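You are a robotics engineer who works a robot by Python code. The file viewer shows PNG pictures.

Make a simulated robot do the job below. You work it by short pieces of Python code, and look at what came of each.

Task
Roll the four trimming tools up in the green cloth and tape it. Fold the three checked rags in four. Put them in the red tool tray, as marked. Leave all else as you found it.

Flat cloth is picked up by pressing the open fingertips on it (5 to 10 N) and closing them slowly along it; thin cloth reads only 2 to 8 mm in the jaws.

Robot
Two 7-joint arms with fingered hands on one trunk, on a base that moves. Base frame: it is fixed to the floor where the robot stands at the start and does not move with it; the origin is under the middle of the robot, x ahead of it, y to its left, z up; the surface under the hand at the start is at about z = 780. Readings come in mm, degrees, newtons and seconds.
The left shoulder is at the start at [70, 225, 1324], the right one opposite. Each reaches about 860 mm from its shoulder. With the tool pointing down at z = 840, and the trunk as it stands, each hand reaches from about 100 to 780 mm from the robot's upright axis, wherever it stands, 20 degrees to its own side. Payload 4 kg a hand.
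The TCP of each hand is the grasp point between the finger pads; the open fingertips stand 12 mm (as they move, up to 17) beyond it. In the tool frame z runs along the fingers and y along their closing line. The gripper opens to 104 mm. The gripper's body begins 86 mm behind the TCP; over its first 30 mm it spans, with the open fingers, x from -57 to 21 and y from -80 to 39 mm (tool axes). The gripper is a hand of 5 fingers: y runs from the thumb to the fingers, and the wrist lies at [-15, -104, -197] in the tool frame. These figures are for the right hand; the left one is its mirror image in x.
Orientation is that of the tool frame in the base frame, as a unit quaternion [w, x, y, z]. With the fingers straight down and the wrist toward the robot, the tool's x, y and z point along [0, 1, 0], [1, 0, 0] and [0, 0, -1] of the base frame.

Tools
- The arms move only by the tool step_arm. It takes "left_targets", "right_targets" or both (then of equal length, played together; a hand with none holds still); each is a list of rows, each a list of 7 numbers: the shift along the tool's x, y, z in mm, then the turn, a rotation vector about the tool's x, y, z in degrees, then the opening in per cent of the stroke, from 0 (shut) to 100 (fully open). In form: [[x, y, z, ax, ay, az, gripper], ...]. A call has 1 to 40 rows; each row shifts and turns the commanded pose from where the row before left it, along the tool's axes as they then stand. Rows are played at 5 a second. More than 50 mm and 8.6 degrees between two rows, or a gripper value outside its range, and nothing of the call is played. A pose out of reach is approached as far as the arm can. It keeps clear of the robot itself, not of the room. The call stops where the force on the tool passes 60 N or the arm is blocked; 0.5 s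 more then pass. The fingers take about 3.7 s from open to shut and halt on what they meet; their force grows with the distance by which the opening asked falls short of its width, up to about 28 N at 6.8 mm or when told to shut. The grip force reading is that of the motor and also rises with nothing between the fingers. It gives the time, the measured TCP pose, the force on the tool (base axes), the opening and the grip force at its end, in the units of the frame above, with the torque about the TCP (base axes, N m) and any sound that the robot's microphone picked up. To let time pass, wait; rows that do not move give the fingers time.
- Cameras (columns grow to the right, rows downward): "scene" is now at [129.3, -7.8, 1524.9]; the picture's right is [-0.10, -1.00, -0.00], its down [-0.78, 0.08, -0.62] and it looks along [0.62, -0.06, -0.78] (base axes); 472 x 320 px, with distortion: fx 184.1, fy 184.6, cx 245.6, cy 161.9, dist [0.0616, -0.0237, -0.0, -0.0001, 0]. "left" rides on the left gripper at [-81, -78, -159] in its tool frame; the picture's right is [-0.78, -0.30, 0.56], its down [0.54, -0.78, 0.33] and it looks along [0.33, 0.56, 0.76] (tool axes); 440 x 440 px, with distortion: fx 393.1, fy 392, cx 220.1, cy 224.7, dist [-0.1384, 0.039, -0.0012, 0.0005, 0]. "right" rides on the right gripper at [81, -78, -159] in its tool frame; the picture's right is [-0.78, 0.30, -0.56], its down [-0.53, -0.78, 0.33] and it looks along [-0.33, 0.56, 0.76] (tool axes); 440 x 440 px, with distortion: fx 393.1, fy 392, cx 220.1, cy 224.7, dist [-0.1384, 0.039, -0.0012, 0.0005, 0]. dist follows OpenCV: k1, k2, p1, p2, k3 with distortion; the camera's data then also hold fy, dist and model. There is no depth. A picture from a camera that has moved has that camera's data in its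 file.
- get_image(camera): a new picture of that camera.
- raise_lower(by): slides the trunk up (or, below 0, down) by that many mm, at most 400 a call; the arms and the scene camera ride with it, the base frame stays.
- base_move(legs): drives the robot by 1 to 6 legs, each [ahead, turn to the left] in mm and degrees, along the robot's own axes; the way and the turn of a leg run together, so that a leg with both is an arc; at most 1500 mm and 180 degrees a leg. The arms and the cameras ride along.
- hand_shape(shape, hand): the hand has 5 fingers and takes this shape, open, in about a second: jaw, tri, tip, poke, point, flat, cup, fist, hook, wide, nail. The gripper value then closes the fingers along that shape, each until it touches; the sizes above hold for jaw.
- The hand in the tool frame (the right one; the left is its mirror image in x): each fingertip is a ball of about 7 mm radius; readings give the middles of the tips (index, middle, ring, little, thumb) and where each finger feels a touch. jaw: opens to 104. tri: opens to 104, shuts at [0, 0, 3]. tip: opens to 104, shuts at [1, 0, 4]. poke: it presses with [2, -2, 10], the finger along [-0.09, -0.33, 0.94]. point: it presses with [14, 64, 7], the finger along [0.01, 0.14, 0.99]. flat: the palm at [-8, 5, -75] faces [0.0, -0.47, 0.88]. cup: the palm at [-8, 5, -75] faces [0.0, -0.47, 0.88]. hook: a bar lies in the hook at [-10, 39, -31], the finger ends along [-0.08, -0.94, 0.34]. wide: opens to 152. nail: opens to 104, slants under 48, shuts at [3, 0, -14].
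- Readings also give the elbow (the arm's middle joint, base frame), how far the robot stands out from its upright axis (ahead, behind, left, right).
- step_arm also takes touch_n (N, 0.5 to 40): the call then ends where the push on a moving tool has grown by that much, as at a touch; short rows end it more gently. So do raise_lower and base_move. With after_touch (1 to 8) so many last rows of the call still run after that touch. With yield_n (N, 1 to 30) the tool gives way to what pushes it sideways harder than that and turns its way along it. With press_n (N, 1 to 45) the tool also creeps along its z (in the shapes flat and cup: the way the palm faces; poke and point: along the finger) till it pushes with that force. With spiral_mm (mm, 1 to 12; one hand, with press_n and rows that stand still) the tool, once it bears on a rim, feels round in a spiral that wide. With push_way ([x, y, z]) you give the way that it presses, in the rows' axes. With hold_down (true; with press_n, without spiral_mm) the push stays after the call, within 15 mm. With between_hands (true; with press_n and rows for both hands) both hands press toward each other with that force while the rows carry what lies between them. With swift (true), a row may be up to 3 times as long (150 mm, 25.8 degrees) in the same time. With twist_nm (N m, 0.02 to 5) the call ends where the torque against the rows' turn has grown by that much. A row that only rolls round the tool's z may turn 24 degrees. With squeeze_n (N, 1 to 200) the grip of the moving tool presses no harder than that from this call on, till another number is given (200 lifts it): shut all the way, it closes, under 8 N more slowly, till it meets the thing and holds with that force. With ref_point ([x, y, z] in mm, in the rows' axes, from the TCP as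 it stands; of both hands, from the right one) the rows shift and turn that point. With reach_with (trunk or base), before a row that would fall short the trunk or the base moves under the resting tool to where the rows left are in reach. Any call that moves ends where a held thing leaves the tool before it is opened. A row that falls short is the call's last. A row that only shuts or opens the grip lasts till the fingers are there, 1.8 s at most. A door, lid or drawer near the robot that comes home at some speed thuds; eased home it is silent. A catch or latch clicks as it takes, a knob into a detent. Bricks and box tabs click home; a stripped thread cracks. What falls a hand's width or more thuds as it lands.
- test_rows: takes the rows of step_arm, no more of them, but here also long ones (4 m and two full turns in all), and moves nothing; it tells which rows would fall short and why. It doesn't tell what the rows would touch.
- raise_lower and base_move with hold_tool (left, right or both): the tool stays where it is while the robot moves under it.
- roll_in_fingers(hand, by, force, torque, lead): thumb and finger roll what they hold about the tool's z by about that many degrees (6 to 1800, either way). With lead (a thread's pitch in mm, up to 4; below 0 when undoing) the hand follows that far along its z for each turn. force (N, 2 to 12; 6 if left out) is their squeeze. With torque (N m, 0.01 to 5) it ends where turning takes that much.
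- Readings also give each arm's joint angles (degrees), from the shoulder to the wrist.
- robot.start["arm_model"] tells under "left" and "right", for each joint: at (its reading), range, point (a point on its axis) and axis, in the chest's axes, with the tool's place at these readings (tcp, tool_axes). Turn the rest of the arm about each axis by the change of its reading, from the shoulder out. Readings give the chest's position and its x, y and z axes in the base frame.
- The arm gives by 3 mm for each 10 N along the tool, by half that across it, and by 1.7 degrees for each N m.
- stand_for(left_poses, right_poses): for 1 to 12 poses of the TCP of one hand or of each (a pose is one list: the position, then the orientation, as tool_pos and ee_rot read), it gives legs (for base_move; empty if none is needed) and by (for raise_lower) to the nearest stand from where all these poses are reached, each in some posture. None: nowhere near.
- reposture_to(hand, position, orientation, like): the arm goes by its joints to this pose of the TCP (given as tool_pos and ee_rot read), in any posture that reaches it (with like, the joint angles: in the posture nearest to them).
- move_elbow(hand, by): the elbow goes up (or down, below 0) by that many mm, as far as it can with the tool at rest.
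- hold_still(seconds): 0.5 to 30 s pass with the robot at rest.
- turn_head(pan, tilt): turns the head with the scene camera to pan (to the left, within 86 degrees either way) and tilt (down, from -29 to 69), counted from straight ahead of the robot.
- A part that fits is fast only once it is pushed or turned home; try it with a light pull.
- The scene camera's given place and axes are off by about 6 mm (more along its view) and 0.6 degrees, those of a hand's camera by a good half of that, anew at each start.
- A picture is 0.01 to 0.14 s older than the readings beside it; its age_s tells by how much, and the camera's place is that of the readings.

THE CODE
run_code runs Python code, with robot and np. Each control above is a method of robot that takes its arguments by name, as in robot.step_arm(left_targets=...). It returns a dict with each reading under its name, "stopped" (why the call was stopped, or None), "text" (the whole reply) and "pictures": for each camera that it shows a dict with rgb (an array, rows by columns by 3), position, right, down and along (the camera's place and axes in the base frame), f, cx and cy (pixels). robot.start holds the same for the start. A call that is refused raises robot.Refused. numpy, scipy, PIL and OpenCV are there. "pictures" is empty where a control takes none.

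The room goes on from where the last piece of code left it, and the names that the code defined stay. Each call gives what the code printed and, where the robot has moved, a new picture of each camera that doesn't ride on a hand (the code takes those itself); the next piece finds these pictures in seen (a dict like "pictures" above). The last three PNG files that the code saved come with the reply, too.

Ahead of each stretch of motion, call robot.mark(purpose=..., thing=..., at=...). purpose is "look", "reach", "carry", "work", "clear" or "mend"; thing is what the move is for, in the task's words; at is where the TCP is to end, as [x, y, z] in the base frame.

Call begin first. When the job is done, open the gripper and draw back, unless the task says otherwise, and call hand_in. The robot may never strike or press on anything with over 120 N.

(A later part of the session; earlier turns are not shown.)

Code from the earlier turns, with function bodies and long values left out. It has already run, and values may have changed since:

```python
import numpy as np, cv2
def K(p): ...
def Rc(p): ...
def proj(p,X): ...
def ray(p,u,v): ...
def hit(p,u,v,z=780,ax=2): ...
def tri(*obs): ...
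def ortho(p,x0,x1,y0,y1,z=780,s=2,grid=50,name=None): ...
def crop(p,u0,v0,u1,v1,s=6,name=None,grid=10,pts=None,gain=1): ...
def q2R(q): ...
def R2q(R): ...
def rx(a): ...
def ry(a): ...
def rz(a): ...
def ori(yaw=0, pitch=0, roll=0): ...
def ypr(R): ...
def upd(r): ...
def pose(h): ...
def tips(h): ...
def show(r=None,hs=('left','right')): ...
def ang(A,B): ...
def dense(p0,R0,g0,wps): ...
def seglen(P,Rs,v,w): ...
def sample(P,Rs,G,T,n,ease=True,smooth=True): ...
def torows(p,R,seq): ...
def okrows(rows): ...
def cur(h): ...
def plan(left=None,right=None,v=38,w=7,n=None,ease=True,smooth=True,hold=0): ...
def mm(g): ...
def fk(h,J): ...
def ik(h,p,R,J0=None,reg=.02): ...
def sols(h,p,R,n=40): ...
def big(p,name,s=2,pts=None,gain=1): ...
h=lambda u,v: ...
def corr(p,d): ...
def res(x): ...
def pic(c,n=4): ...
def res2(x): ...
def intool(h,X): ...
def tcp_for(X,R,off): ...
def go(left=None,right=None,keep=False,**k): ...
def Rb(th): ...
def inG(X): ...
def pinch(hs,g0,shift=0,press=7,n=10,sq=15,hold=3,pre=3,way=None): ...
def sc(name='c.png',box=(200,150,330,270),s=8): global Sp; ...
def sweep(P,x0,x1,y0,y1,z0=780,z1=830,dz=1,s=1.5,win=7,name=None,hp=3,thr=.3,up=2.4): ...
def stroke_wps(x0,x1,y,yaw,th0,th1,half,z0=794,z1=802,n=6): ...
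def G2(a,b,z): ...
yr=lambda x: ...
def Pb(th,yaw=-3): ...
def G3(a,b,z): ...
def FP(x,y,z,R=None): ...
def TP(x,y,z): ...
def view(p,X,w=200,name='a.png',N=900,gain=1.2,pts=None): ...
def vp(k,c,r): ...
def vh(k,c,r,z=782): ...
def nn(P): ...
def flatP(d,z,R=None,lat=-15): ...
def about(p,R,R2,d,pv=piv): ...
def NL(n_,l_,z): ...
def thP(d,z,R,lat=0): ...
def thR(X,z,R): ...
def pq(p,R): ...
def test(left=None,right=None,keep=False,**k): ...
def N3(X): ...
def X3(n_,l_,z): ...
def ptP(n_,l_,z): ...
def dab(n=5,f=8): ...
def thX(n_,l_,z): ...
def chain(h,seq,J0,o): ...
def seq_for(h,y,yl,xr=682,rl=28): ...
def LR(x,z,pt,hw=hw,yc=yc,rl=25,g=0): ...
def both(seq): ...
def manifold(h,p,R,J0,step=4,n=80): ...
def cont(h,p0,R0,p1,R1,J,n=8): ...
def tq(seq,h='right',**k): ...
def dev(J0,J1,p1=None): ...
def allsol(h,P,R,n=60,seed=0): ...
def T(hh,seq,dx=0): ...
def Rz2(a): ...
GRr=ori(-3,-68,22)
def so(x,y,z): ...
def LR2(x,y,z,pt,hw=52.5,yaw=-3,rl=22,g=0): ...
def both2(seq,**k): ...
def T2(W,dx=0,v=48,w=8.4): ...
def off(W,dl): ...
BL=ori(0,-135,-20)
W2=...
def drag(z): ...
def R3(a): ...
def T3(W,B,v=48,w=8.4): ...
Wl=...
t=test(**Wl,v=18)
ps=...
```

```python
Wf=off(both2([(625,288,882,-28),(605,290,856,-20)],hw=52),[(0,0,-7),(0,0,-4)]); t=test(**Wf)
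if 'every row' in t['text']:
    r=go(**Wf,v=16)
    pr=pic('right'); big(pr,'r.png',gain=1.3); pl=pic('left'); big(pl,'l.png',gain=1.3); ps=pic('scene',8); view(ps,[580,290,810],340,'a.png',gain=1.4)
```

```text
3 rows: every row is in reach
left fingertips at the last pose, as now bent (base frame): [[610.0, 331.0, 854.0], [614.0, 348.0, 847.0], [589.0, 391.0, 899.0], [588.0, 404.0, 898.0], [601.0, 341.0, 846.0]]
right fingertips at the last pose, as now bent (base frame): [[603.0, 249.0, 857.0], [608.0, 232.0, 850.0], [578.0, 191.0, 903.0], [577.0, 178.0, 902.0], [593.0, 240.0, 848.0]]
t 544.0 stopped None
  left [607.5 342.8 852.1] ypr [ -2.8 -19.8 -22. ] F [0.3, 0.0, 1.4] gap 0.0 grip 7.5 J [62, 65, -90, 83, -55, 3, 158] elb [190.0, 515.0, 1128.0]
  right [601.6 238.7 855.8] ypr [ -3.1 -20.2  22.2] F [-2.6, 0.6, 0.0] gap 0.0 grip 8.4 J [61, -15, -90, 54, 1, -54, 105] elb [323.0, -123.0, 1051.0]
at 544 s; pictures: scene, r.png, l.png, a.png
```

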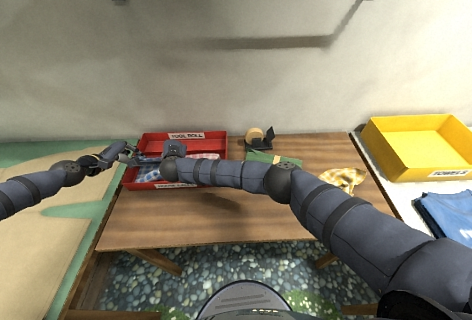

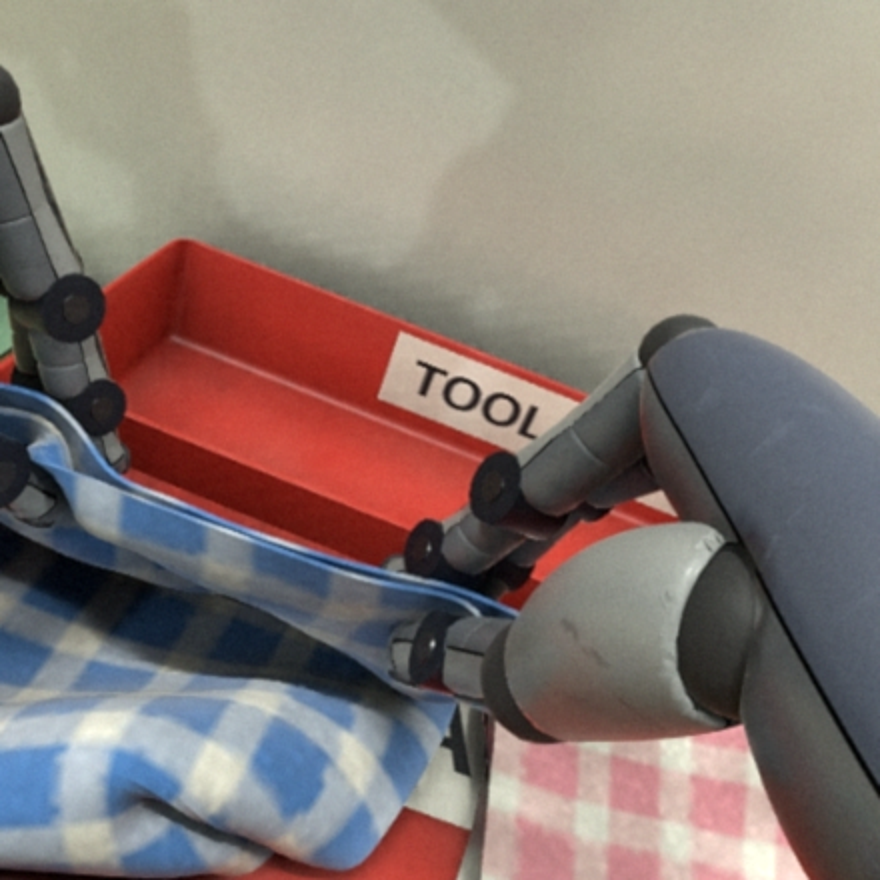

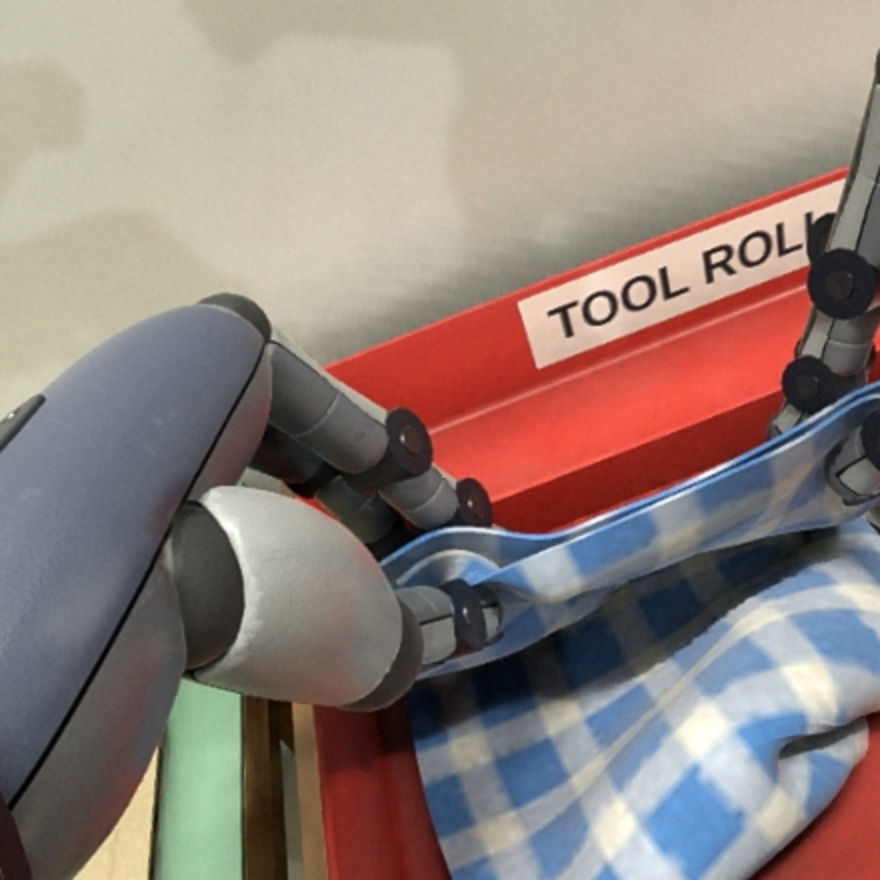

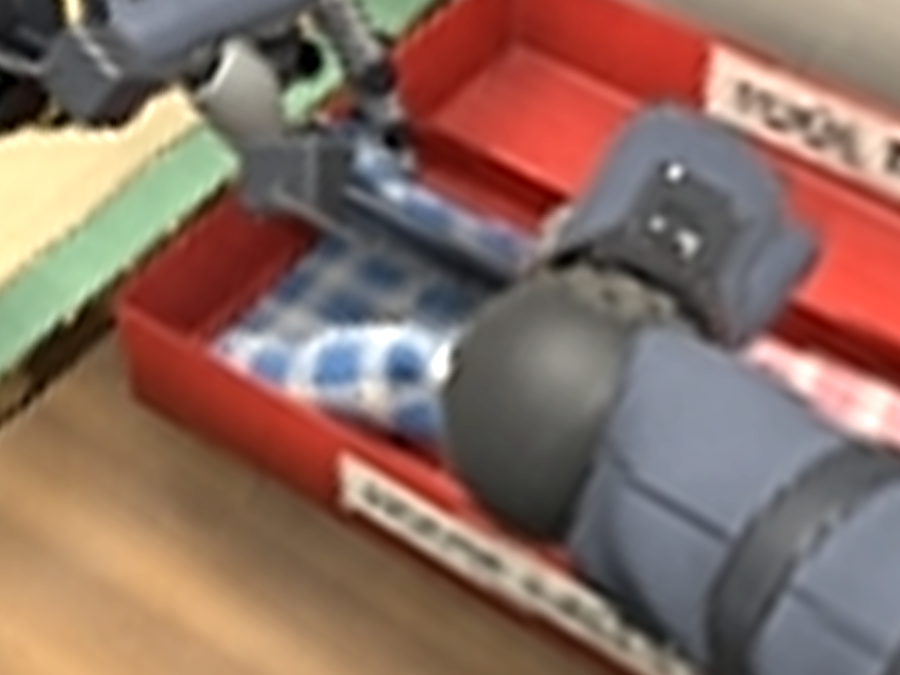

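```python
Wu=off(both2([(600,290,920,-16),(560,290,1005,-8),(530,290,1052,-3)],hw=52),[(0,0,-6),(0,0,-8),(0,0,-8)])
Wl=off(both2([(545,290,1030,-5),(580,289,997,-10),(650,288,905,-25),(625,288,882,-24),(590,290,822,-20)],hw=52),[(0,0,-8)]*5)
T2({k:Wu[k]+Wl[k] for k in Wu},0,30,6); t=test(**Wu,v=20)
if 'every row' in t['text']:
    robot.mark(purpose='mend',thing='blue checked rag',at=[530,290,1048])
    r=go(**Wu,v=20)
    pr=pic('right'); big(pr,'r.png',gain=1.3); pl=pic('left'); big(pl,'l.png',gain=1.3); ps=pic('scene',8); view(ps,[545,290,870],420,'a.png',gain=1.4)
```

```text
0 17 ['left hand would fall short: row 5, 6, 7 (row 5: joint 3, 7 at its end (1 is at the shoulder); short by 32.0 mm and 3.0 degrees; another posture of the arm reaches the last pose; with reach_with the robot looks for a place from whi']
13 rows: left hand would fall short: row 8, 9, 10, 11, 12 (row 8: joint 3, 7 at its end (1 is at the shoulder); short by 21.0 mm and 2.0 degrees; another posture of the arm reaches the last pose; with reach_with the robot looks for a place from which the rows are in reach)
left fingertips at the last pose, as now bent (base frame): [[536.0, 331.0, 1044.0], [537.0, 348.0, 1037.0], [529.0, 390.0, 1095.0], [528.0, 403.0, 1095.0], [525.0, 341.0, 1040.0]]
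right fingertips at the last pose, as now bent (base frame): [[529.0, 248.0, 1052.0], [532.0, 232.0, 1044.0], [519.0, 190.0, 1104.0], [517.0, 177.0, 1103.0], [517.0, 239.0, 1047.0]]
at 544 s; pictures: scene
```

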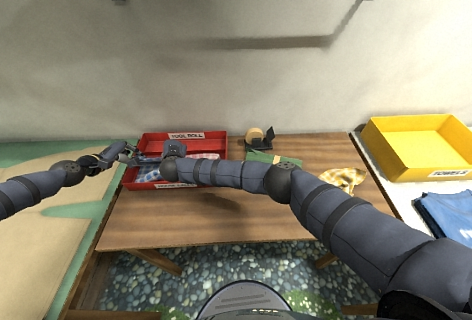

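```python
def var(ptop,lyaw,lroll):
    S=[(600,290,920,(ptop-20)/2),(560,290,1005,ptop-3),(530,290,1052,ptop),(545,290,1030,ptop),(580,289,997,ptop-4),(650,288,905,-25),(625,288,882,-24),(590,290,822,-20)]
    W=off(both2(S,hw=52),[(0,0,-8)]*8)
    W['left']=[(p,ori(lyaw,s[3],lroll),g) for (p,R,g),s in zip(W['left'],S)]
    return W
for a in[(-3,8,-22),(-3,15,-22),(-3,-15,-22),(-3,-3,-30),(-12,8,-22),(-3,8,-15),(-3,-3,-12)]:
    print(a); T2(var(*a),0,22,6)
```

```text
(-3, 8, -22)
0 24 ['every row is in reach']
(-3, 15, -22)
0 24 ['every row is in reach']
(-3, -15, -22)
0 24 ['every row is in reach']
(-3, -3, -30)
0 24 ['left hand would fall short: row 8, 9, 10 (row 8: joint 3, 7 at its end (1 is at the shoulder); short by 7.0 mm and 1.0 degrees; another posture of the arm reaches the last pose; with reach_with the robot looks for a place from whi']
(-12, 8, -22)
0 24 ['every row is in reach']
(-3, 8, -15)
0 24 ['every row is in reach']
(-3, -3, -12)
0 24 ['every row is in reach']
at 544 s; pictures: scene
```

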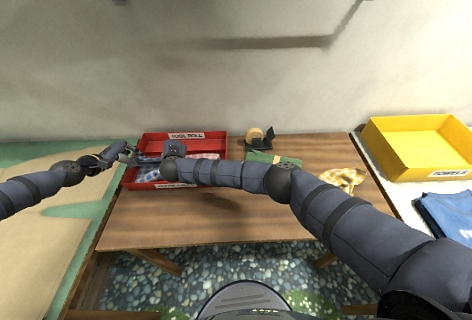

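```python
Wv=var(-3,8,-22); Wu={k:v[:3] for k,v in Wv.items()}; t=test(**Wu,v=20)
if 'every row' in t['text']:
    robot.mark(purpose='mend',thing='blue checked rag',at=[530,290,1048])
    r=go(**Wu,v=20)
    pr=pic('right'); big(pr,'r.png',gain=1.3); pl=pic('left'); big(pl,'l.png',gain=1.3); ps=pic('scene',8); view(ps,[545,290,870],420,'a.png',gain=1.4)
```

```text
13 rows: every row is in reach
left fingertips at the last pose, as now bent (base frame): [[538.0, 332.0, 1045.0], [536.0, 349.0, 1037.0], [520.0, 388.0, 1095.0], [517.0, 401.0, 1095.0], [525.0, 339.0, 1040.0]]
right fingertips at the last pose, as now bent (base frame): [[529.0, 248.0, 1052.0], [532.0, 232.0, 1044.0], [519.0, 190.0, 1104.0], [517.0, 177.0, 1103.0], [517.0, 239.0, 1047.0]]
t 547.1 stopped None
  left [ 532.9  341.6 1044.2] ypr [  7.8  -2.9 -21.8] F [-0.2, 0.4, 0.9] gap 0.0 grip 7.9 J [126, 78, -129, 109, 83, -41, 50] elb [129.0, 543.0, 1246.0]
  right [ 527.6  237.6 1052.3] ypr [-2.9 -2.8 22. ] F [-2.4, 0.0, 0.3] gap 0.0 grip 8.3 J [90, -10, -86, 77, 48, -75, 101] elb [371.0, -152.0, 1206.0]
at 548 s; pictures: scene, r.png, l.png, a.png
```

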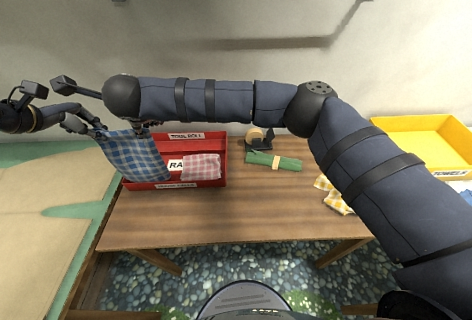

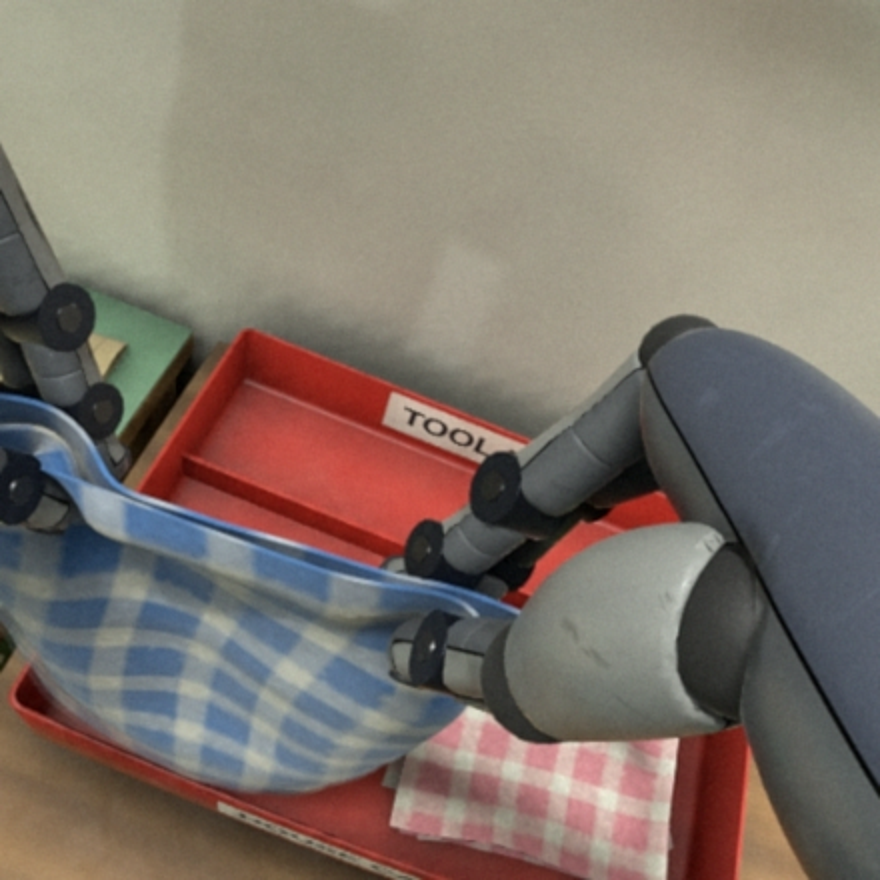

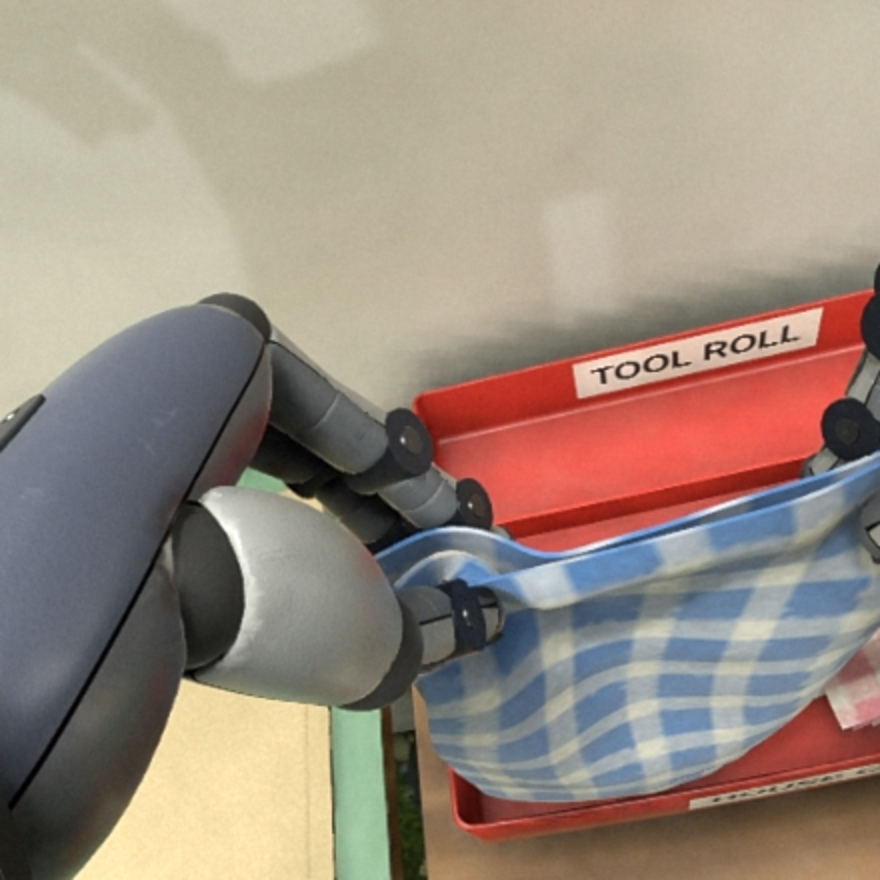

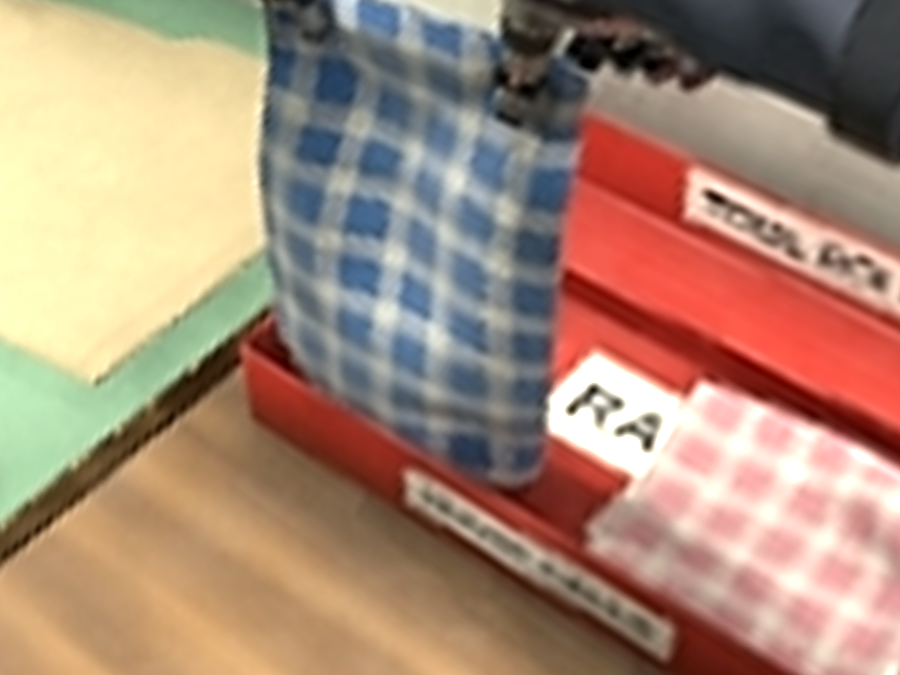

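```python
for z in(795,805,815,825): print(z,[vh('a',*q,z).round().tolist() for q in[(535,480),(500,487),(440,455),(330,390),(295,360)]],[hit(pr,*h(*q),z).round().tolist() for q in[(290,793),(200,780)]],[hit(pl,*h(*q),z).round().tolist() for q in[(560,800),(700,770)]])
ps=pic('scene',10); view(ps,[535,290,830],220,'b.png',gain=1.7)
pr=pic('right',8); view(pr,[535,290,830],260,'c.png',gain=1.5)
```

```text
795 [[549.0, 242.0, 795.0], [535.0, 254.0, 795.0], [536.0, 289.0, 795.0], [540.0, 361.0, 795.0], [546.0, 389.0, 795.0]] [[523.0, 255.0, 795.0], [515.0, 300.0, 795.0]] [[521.0, 347.0, 795.0], [520.0, 275.0, 795.0]]
805 [[541.0, 238.0, 805.0], [528.0, 249.0, 805.0], [528.0, 284.0, 805.0], [533.0, 355.0, 805.0], [539.0, 383.0, 805.0]] [[521.0, 255.0, 805.0], [513.0, 299.0, 805.0]] [[520.0, 347.0, 805.0], [518.0, 276.0, 805.0]]
815 [[534.0, 234.0, 815.0], [521.0, 245.0, 815.0], [522.0, 280.0, 815.0], [526.0, 349.0, 815.0], [532.0, 376.0, 815.0]] [[520.0, 255.0, 815.0], [512.0, 298.0, 815.0]] [[518.0, 346.0, 815.0], [516.0, 277.0, 815.0]]
825 [[527.0, 230.0, 825.0], [514.0, 241.0, 825.0], [515.0, 275.0, 825.0], [518.0, 343.0, 825.0], [525.0, 370.0, 825.0]] [[518.0, 255.0, 825.0], [510.0, 298.0, 825.0]] [[516.0, 345.0, 825.0], [515.0, 278.0, 825.0]]
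at 548 s; pictures: b.png, c.png
```

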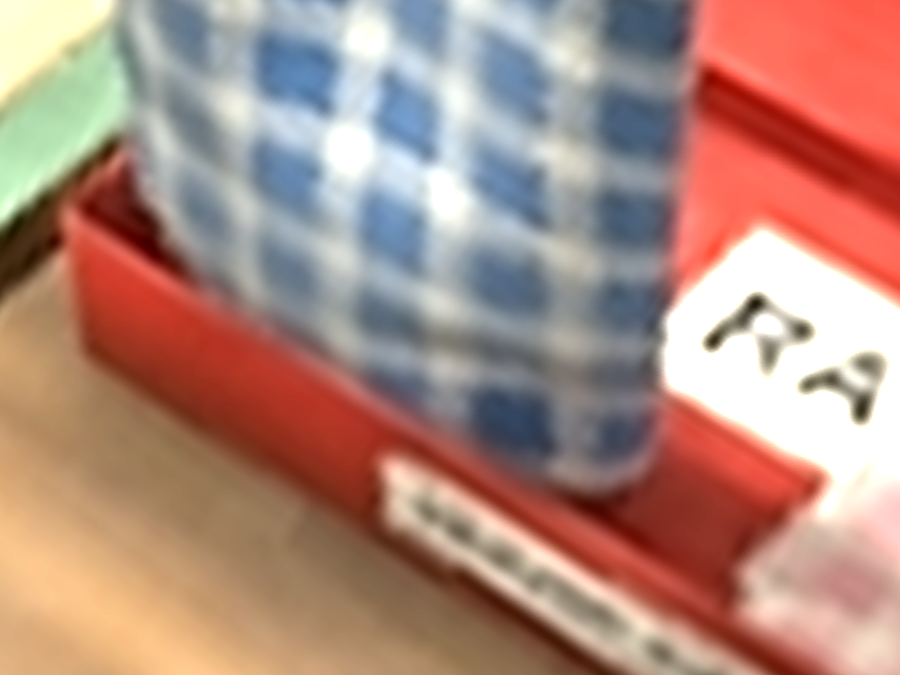

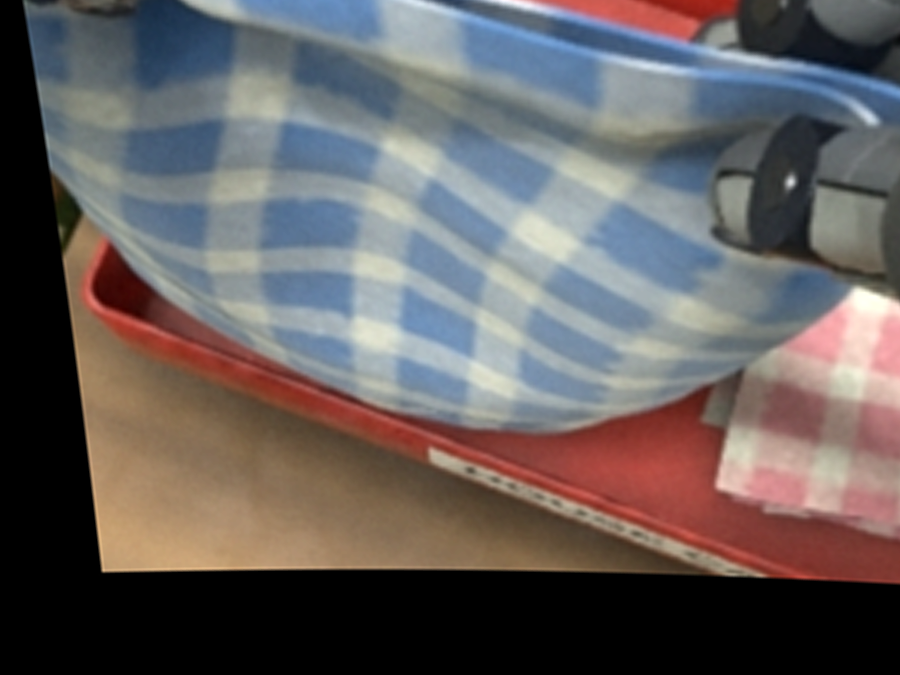

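```python
def Wb(S,dz=-6,lyaw=8):
    W=off(both2(S,hw=52),[(0,0,dz)]*len(S)); W['left']=[(p,ori(lyaw,s[3],-22),g) for (p,R,g),s in zip(W['left'],S)]; return W
W=Wb([(535,288,1031,-3),(562,287,1023,-3),(594,286,1010,-4),(615,285,992,-6)]); t=test(**W,v=12)
if 'every row' in t['text']:
    robot.mark(purpose='work',thing='blue checked rag',at=[615,285,990])
    r=go(**W,v=12)
    pr=pic('right'); big(pr,'r.png',gain=1.3); pl=pic('left'); big(pl,'l.png',gain=1.3); ps=pic('scene',8); view(ps,[565,290,840],300,'a.png',gain=1.5)
```

```text
12 rows: every row is in reach
left fingertips at the last pose, as now bent (base frame): [[623.0, 327.0, 987.0], [621.0, 344.0, 980.0], [602.0, 383.0, 1036.0], [599.0, 396.0, 1036.0], [610.0, 334.0, 982.0]]
right fingertips at the last pose, as now bent (base frame): [[614.0, 244.0, 992.0], [617.0, 228.0, 984.0], [600.0, 186.0, 1044.0], [599.0, 173.0, 1043.0], [602.0, 234.0, 986.0]]
t 551.0 stopped None
  left [617.7 336.9 985.9] ypr [  7.9  -6.  -22.6] F [-0.4, -0.2, 0.6] gap 0.0 grip 8.2 J [104, 65, -120, 92, 82, -26, 49] elb [206.0, 515.0, 1237.0]
  right [612.8 233.  991.9] ypr [-2.7 -6.1 21.7] F [-1.5, -0.8, -0.9] gap 0.0 grip 7.7 J [84, -13, -90, 58, 43, -60, 92] elb [364.0, -133.0, 1172.0]
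at 551 s; pictures: scene, r.png, l.png, a.png
```

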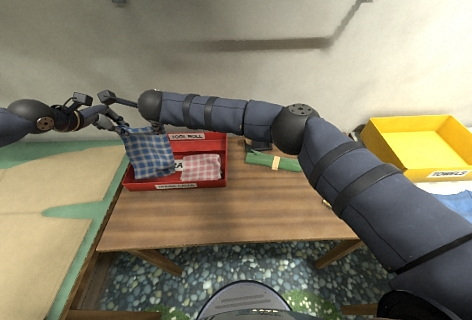

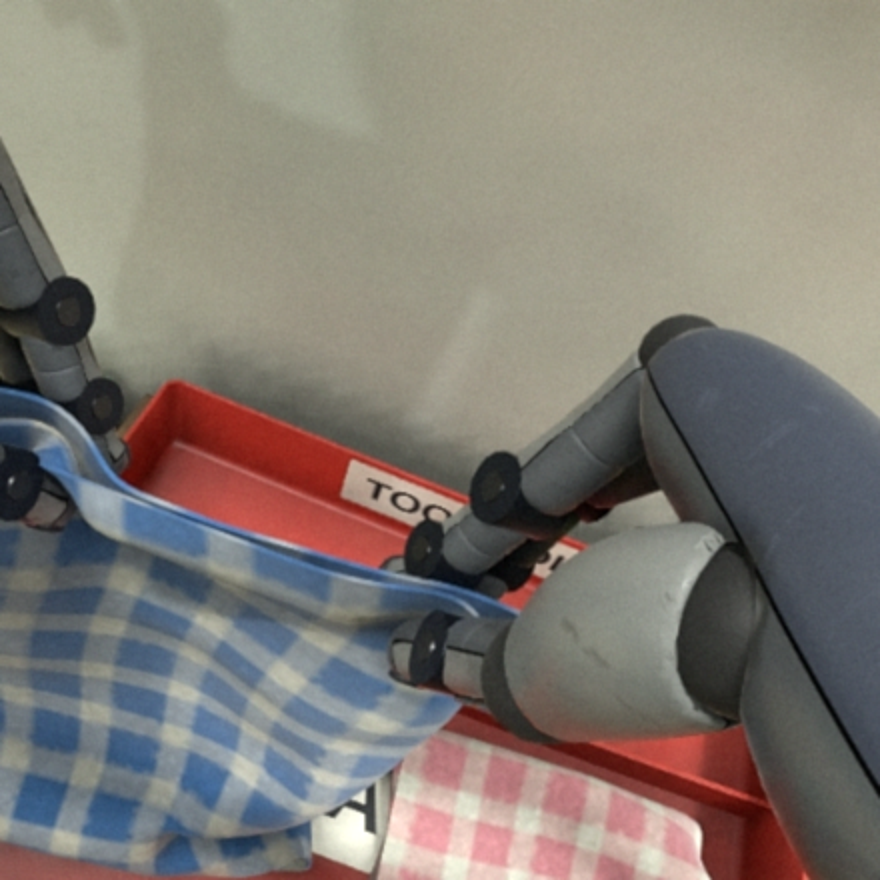

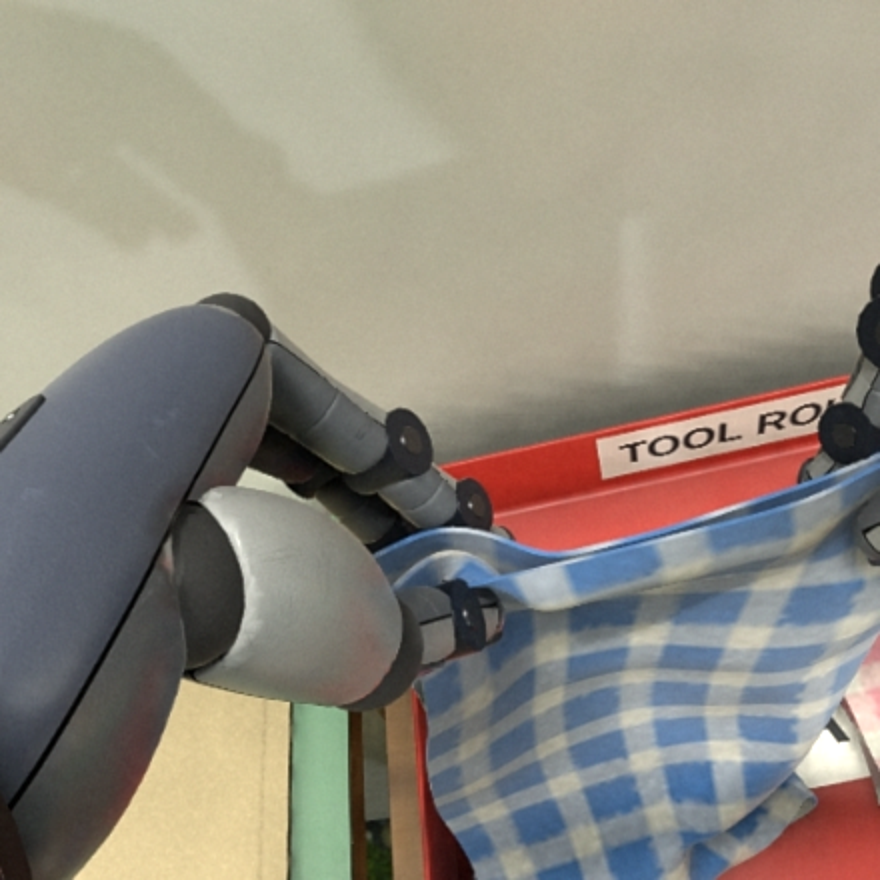

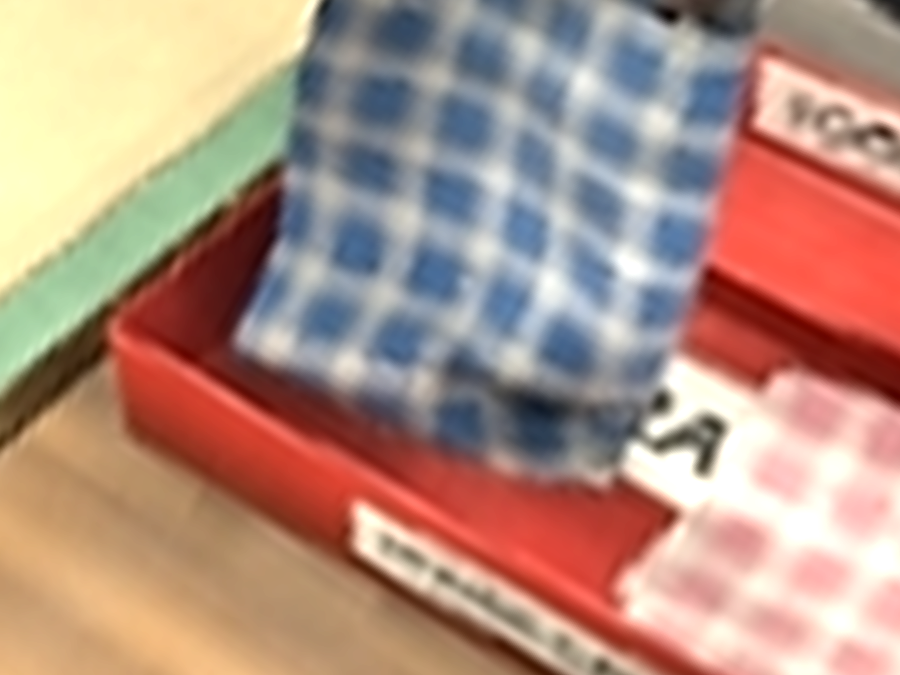

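```python
for z in(787,797): print(z,[vh('a',*q,z).round().tolist() for q in[(238,348),(340,400),(440,445),(530,478),(612,487)]],hit(pr,*h(311,868),z).round(),hit(pl,*h(815,805),z).round(),hit(pr,*h(160,875),z).round())
print(tri((pr,*h(311,868)),(pl,*h(815,806)),vp('a',612,487)))
print('divider',hit(pr,*h(560,748),805).round(),hit(pr,*h(745,803),805).round())
```

```text
787 [[561.0, 379.0, 787.0], [560.0, 334.0, 787.0], [562.0, 292.0, 787.0], [566.0, 258.0, 787.0], [578.0, 232.0, 787.0]] [582. 230. 787.] [581. 232. 787.] [560. 290. 787.]
797 [[554.0, 373.0, 797.0], [553.0, 328.0, 797.0], [555.0, 287.0, 797.0], [559.0, 254.0, 797.0], [571.0, 228.0, 797.0]] [580. 231. 797.] [579. 234. 797.] [559. 289. 797.]
(array([581. , 231.6, 785.2]), [1.9, 0.4, 1.6])
divider [664. 134. 805.] [664.  32. 805.]
at 551 s; pictures: none, as the robot has not moved
```

```python
W=Wb([(642,288,950,-12),(654,291,905,-20),(634,294,868,-22),(606,297,822,-20)],dz=-4,lyaw=4)
W['left'][-1]=(np.array([603,349,819.]),)+W['left'][-1][1:]; W['right'][-1]=(np.array([609,246,822.]),)+W['right'][-1][1:]
t=test(**W,v=16)
if 'every row' in t['text']:
    robot.mark(purpose='work',thing='blue checked rag',at=[606,297,821])
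    r=go(**W,v=16)
    pr=pic('right'); big(pr,'r.png',gain=1.3); pl=pic('left'); big(pl,'l.png',gain=1.3); ps=pic('scene',8); view(ps,[600,290,810],300,'a.png',gain=1.5)
```

```text
15 rows: right hand would fall short: row 12, 13, 14, 15 (row 12: the arm would meet the robot's body; short by 7.0 mm and 0.0 degrees; the last pose is in reach with the trunk moved by -50.0 mm; with reach_with the robot looks for a place from which the rows are in reach)
left fingertips at the last pose, as now bent (base frame): [[607.0, 339.0, 821.0], [608.0, 357.0, 814.0], [578.0, 395.0, 866.0], [576.0, 408.0, 866.0], [597.0, 348.0, 813.0]]
right fingertips at the last pose, as now bent (base frame): [[610.0, 257.0, 823.0], [615.0, 241.0, 816.0], [585.0, 200.0, 870.0], [583.0, 187.0, 868.0], [600.0, 248.0, 814.0]]
at 551 s; pictures: scene
```

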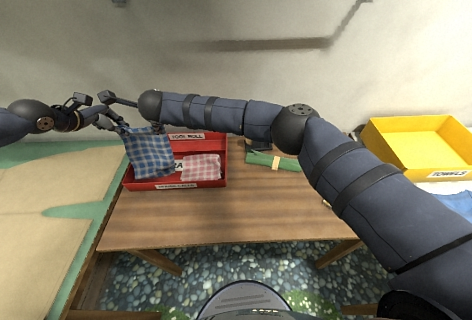

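```python
for ry,rr in[(6,24),(10,26)]:
    W2=dict(left=W['left'],right=[(p,ori(ry if i else 2,pt,rr),g) for i,((p,R,g),pt) in enumerate(zip(W['right'],(-12,-20,-22,-20)))])
    t=test(**W2,v=16)
    if 'every row' in t['text']: break
if 'every row' in t['text']:
    robot.mark(purpose='work',thing='blue checked rag',at=[606,297,821])
    r=go(**W2,v=16)
    pr=pic('right'); big(pr,'r.png',gain=1.3); pl=pic('left'); big(pl,'l.png',gain=1.3); ps=pic('scene',8); view(ps,[600,290,810],300,'a.png',gain=1.5)
```

```text
Traceback (most recent call last):
  File "code231", line 3, in <module>
    W2=dict(left=W['left'],right=[(p,ori(ry if i else 2,pt,rr),g) for i,((p,R,g),pt) in enumerate(zip(W['right'],(-12,-20,-22,-20)))])
                                     ~~~^^^^^^^^^^^^^^^^^^^^^^
TypeError: 'int' object is not callable
at 551 s; pictures: none, as the robot has not moved
```

```python
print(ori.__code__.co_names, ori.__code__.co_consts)
import dis
for nm in('rx','rz'):
    if nm in globals(): print(nm,globals()[nm],globals()[nm](30).round(3))
```

```text
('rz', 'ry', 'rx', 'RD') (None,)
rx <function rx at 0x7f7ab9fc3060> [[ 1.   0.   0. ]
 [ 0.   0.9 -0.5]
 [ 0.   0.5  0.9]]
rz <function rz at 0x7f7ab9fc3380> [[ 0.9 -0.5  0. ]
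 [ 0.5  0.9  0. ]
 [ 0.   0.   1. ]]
at 551 s; pictures: none, as the robot has not moved
```

```python
def ry(a):
    a=np.radians(a); return np.array([[np.cos(a),0,np.sin(a)],[0,1,0],[-np.sin(a),0,np.cos(a)]])
print(np.abs(ori(-3,-68,22)-GRr).max(), np.abs(ori(0,-135,-20)-BL).max())
assert np.abs(ori(-3,-68,22)-GRr).max()<1e-9
for yw_,rl_ in[(6,24),(10,26)]:
    W2=dict(left=W['left'],right=[(p,ori(yw_ if i else 2,pt,rl_),g) for i,((p,R,g),pt) in enumerate(zip(W['right'],(-12,-20,-22,-20)))])
    t=test(**W2,v=16)
    if 'every row' in t['text']: break
if 'every row' in t['text']:
    robot.mark(purpose='work',thing='blue checked rag',at=[606,297,821])
    r=go(**W2,v=16)
    pr=pic('right'); big(pr,'r.png',gain=1.3); pl=pic('left'); big(pl,'l.png',gain=1.3); ps=pic('scene',8); view(ps,[600,290,810],300,'a.png',gain=1.5)
```

```text
1.6653345369377348e-16 1.1102230246251565e-16
15 rows: every row is in reach
left fingertips at the last pose, as now bent (base frame): [[607.0, 339.0, 821.0], [608.0, 357.0, 814.0], [578.0, 395.0, 866.0], [576.0, 408.0, 866.0], [597.0, 348.0, 813.0]]
right fingertips at the last pose, as now bent (base frame): [[608.0, 257.0, 823.0], [616.0, 242.0, 815.0], [593.0, 195.0, 868.0], [594.0, 182.0, 866.0], [600.0, 247.0, 814.0]]
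t 554.6 stopped None
  left [603.2 349.8 819.6] ypr [  3.9 -20.3 -21.7] F [2.0, -0.1, 0.8] gap 0.0 grip 7.9 J [42, 62, -69, 83, 28, -6, 69] elb [170.0, 507.0, 1085.0]
  right [609.1 246.8 822.1] ypr [  5.5 -20.3  24.4] F [-1.7, -1.4, -0.5] gap 0.0 grip 7.8 J [59, -15, -92, 45, -1, -36, 104] elb [316.0, -121.0, 1044.0]
at 555 s; pictures: scene, r.png, l.png, a.png
```

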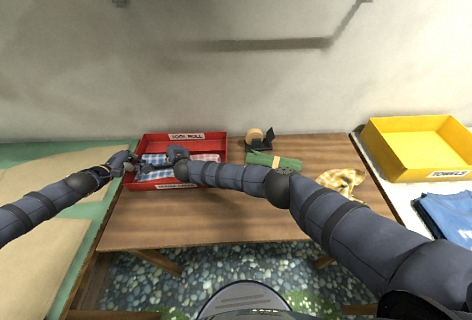

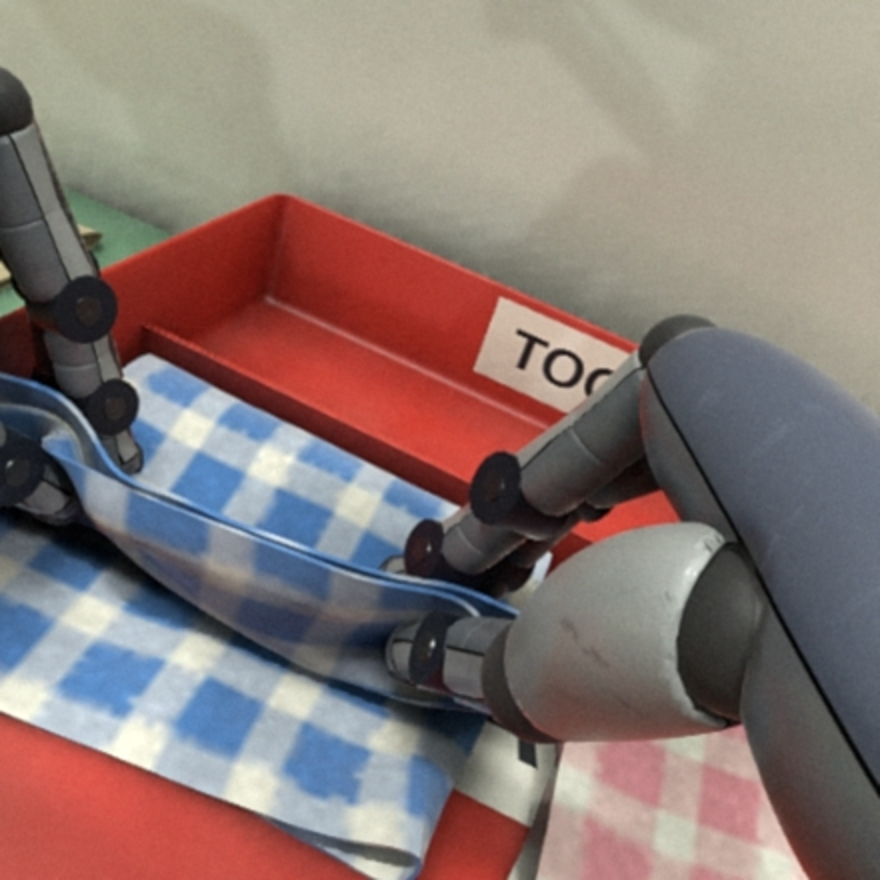

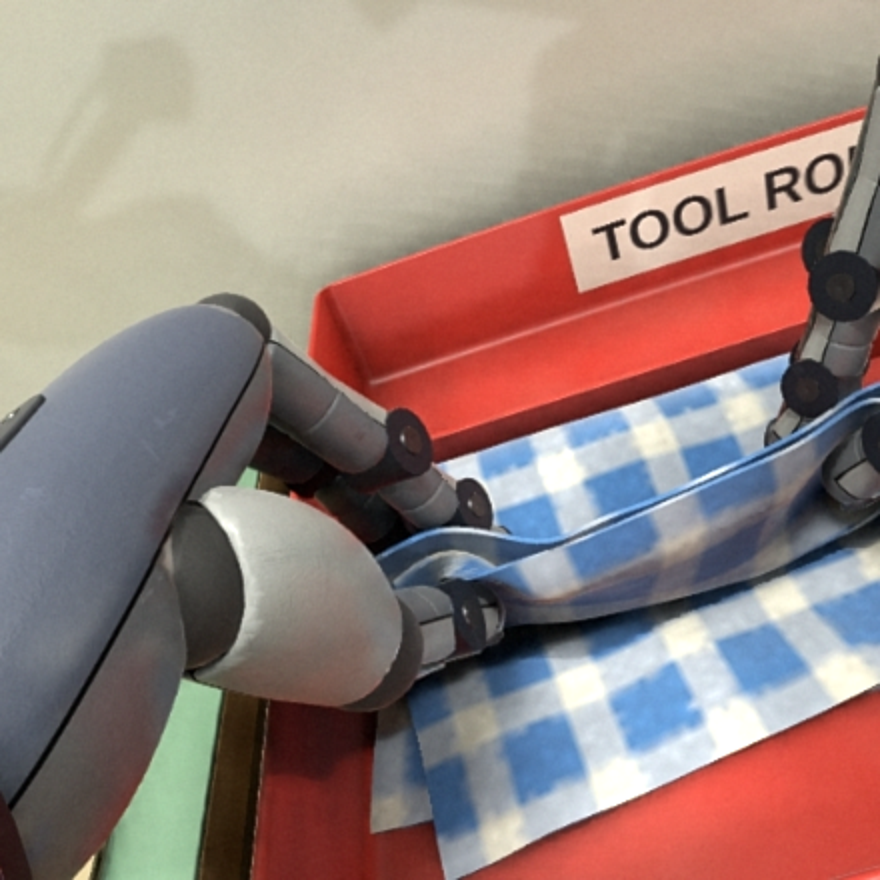

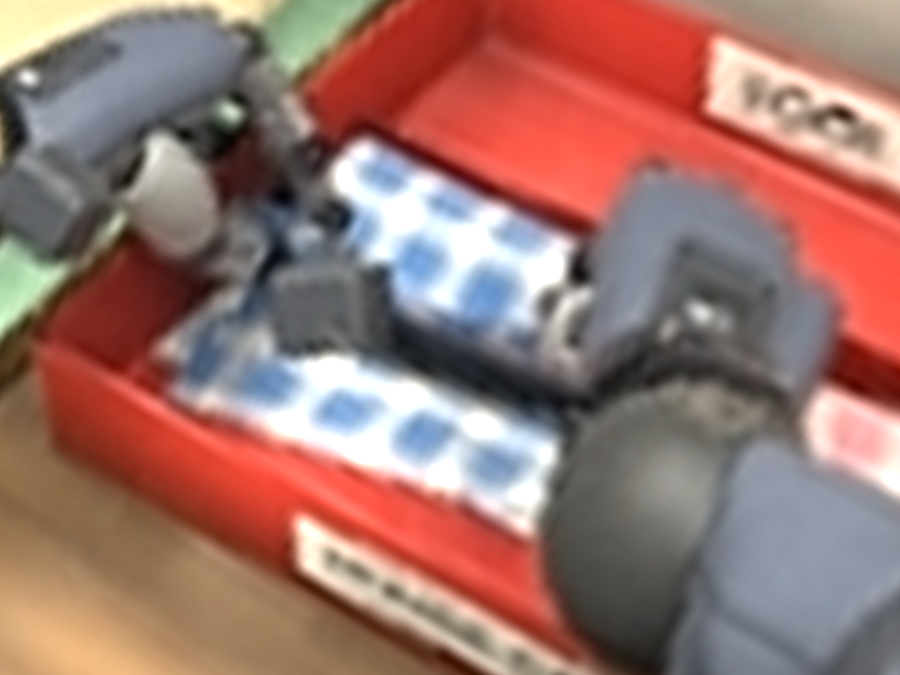

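```python
print('outer L',hit(pl,*h(371,833),786).round(),'inner L',hit(pl,*h(447,880),788).round(),vh('a',172,398,788),'mid',hit(pl,*h(700,767),788).round(),'R',hit(pr,*h(418,875),790).round(),hit(pr,*h(280,825),788).round())
print('fold',hit(pr,*h(148,353),800).round(),hit(pr,*h(450,503),803).round(),hit(pr,*h(548,557),805).round(),hit(pl,*h(785,355),803).round(),'div',hit(pr,*h(145,326),805).round())
```

```text
outer L [563. 389. 786.] inner L [546. 371. 788.] [545.  366.2 788. ] mid [554. 309. 788.] R [561. 227. 790.] [559. 260. 788.]
fold [681. 378. 800.] [670. 259. 803.] [663. 224. 805.] [667. 233. 803.] div [688. 385. 805.]
at 555 s; pictures: none, as the robot has not moved
```

```python
robot.mark(purpose='clear',thing='blue checked rag',at=[520,250,950])
L=[((597,351,820),ori(4,-17,-22),28)]; Rr=[((603,247,823),ori(6,-17,24),28)]
t=test(left=L,right=Rr)
r=go(left=L,right=Rr,n=6,ease=False,quiet=True)
L=[((577,353,836),ori(4,-14,-22),32),((556,355,872),ori(3,-15,-22),36),((530,345,950),ori(0,-22,-22),45)]
Rr=[((584,245,838),ori(6,-14,24),32),((560,232,872),ori(5,-15,24),36),((520,150,950),ori(3,-20,22),45)]
t=test(left=L,right=Rr,v=18)
if 'every row' in t['text']:
    r=go(left=L,right=Rr,v=18)
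    pr=pic('right'); big(pr,'r.png'); pl=pic('left'); big(pl,'l.png'); ps=pic('scene',8); view(ps,[600,250,810],420,'a.png',gain=1.2)
```

```text
1 rows: every row is in reach
left fingertips at the last pose, as now bent (base frame): [[601.0, 341.0, 821.0], [602.0, 358.0, 814.0], [575.0, 397.0, 867.0], [573.0, 410.0, 867.0], [590.0, 349.0, 814.0]]
right fingertips at the last pose, as now bent (base frame): [[602.0, 257.0, 824.0], [609.0, 242.0, 816.0], [590.0, 195.0, 870.0], [591.0, 183.0, 869.0], [593.0, 247.0, 815.0]]
13 rows: every row is in reach
left fingertips at the last pose, as now bent (base frame): [[550.0, 334.0, 958.0], [552.0, 351.0, 952.0], [508.0, 388.0, 987.0], [506.0, 401.0, 988.0], [510.0, 343.0, 939.0]]
right fingertips at the last pose, as now bent (base frame): [[540.0, 160.0, 959.0], [544.0, 144.0, 952.0], [502.0, 105.0, 989.0], [501.0, 92.0, 990.0], [501.0, 150.0, 941.0]]
t 559.3 stopped None
  left [530.7 344.6 950.3] ypr [  0.  -21.8 -22.1] F [-0.2, 2.3, 0.8] gap 45.0 grip 0.1 J [60, 84, -82, 110, 39, -11, 67] elb [101.0, 551.0, 1183.0]
  right [520.7 149.6 951. ] ypr [  3.  -19.4  22.1] F [-3.0, -1.5, -0.2] gap 44.1 grip 0.1 J [67, 9, -89, 100, 10, -71, 101] elb [352.0, -257.0, 1082.0]
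at 559 s; pictures: scene, r.png, l.png, a.png
```

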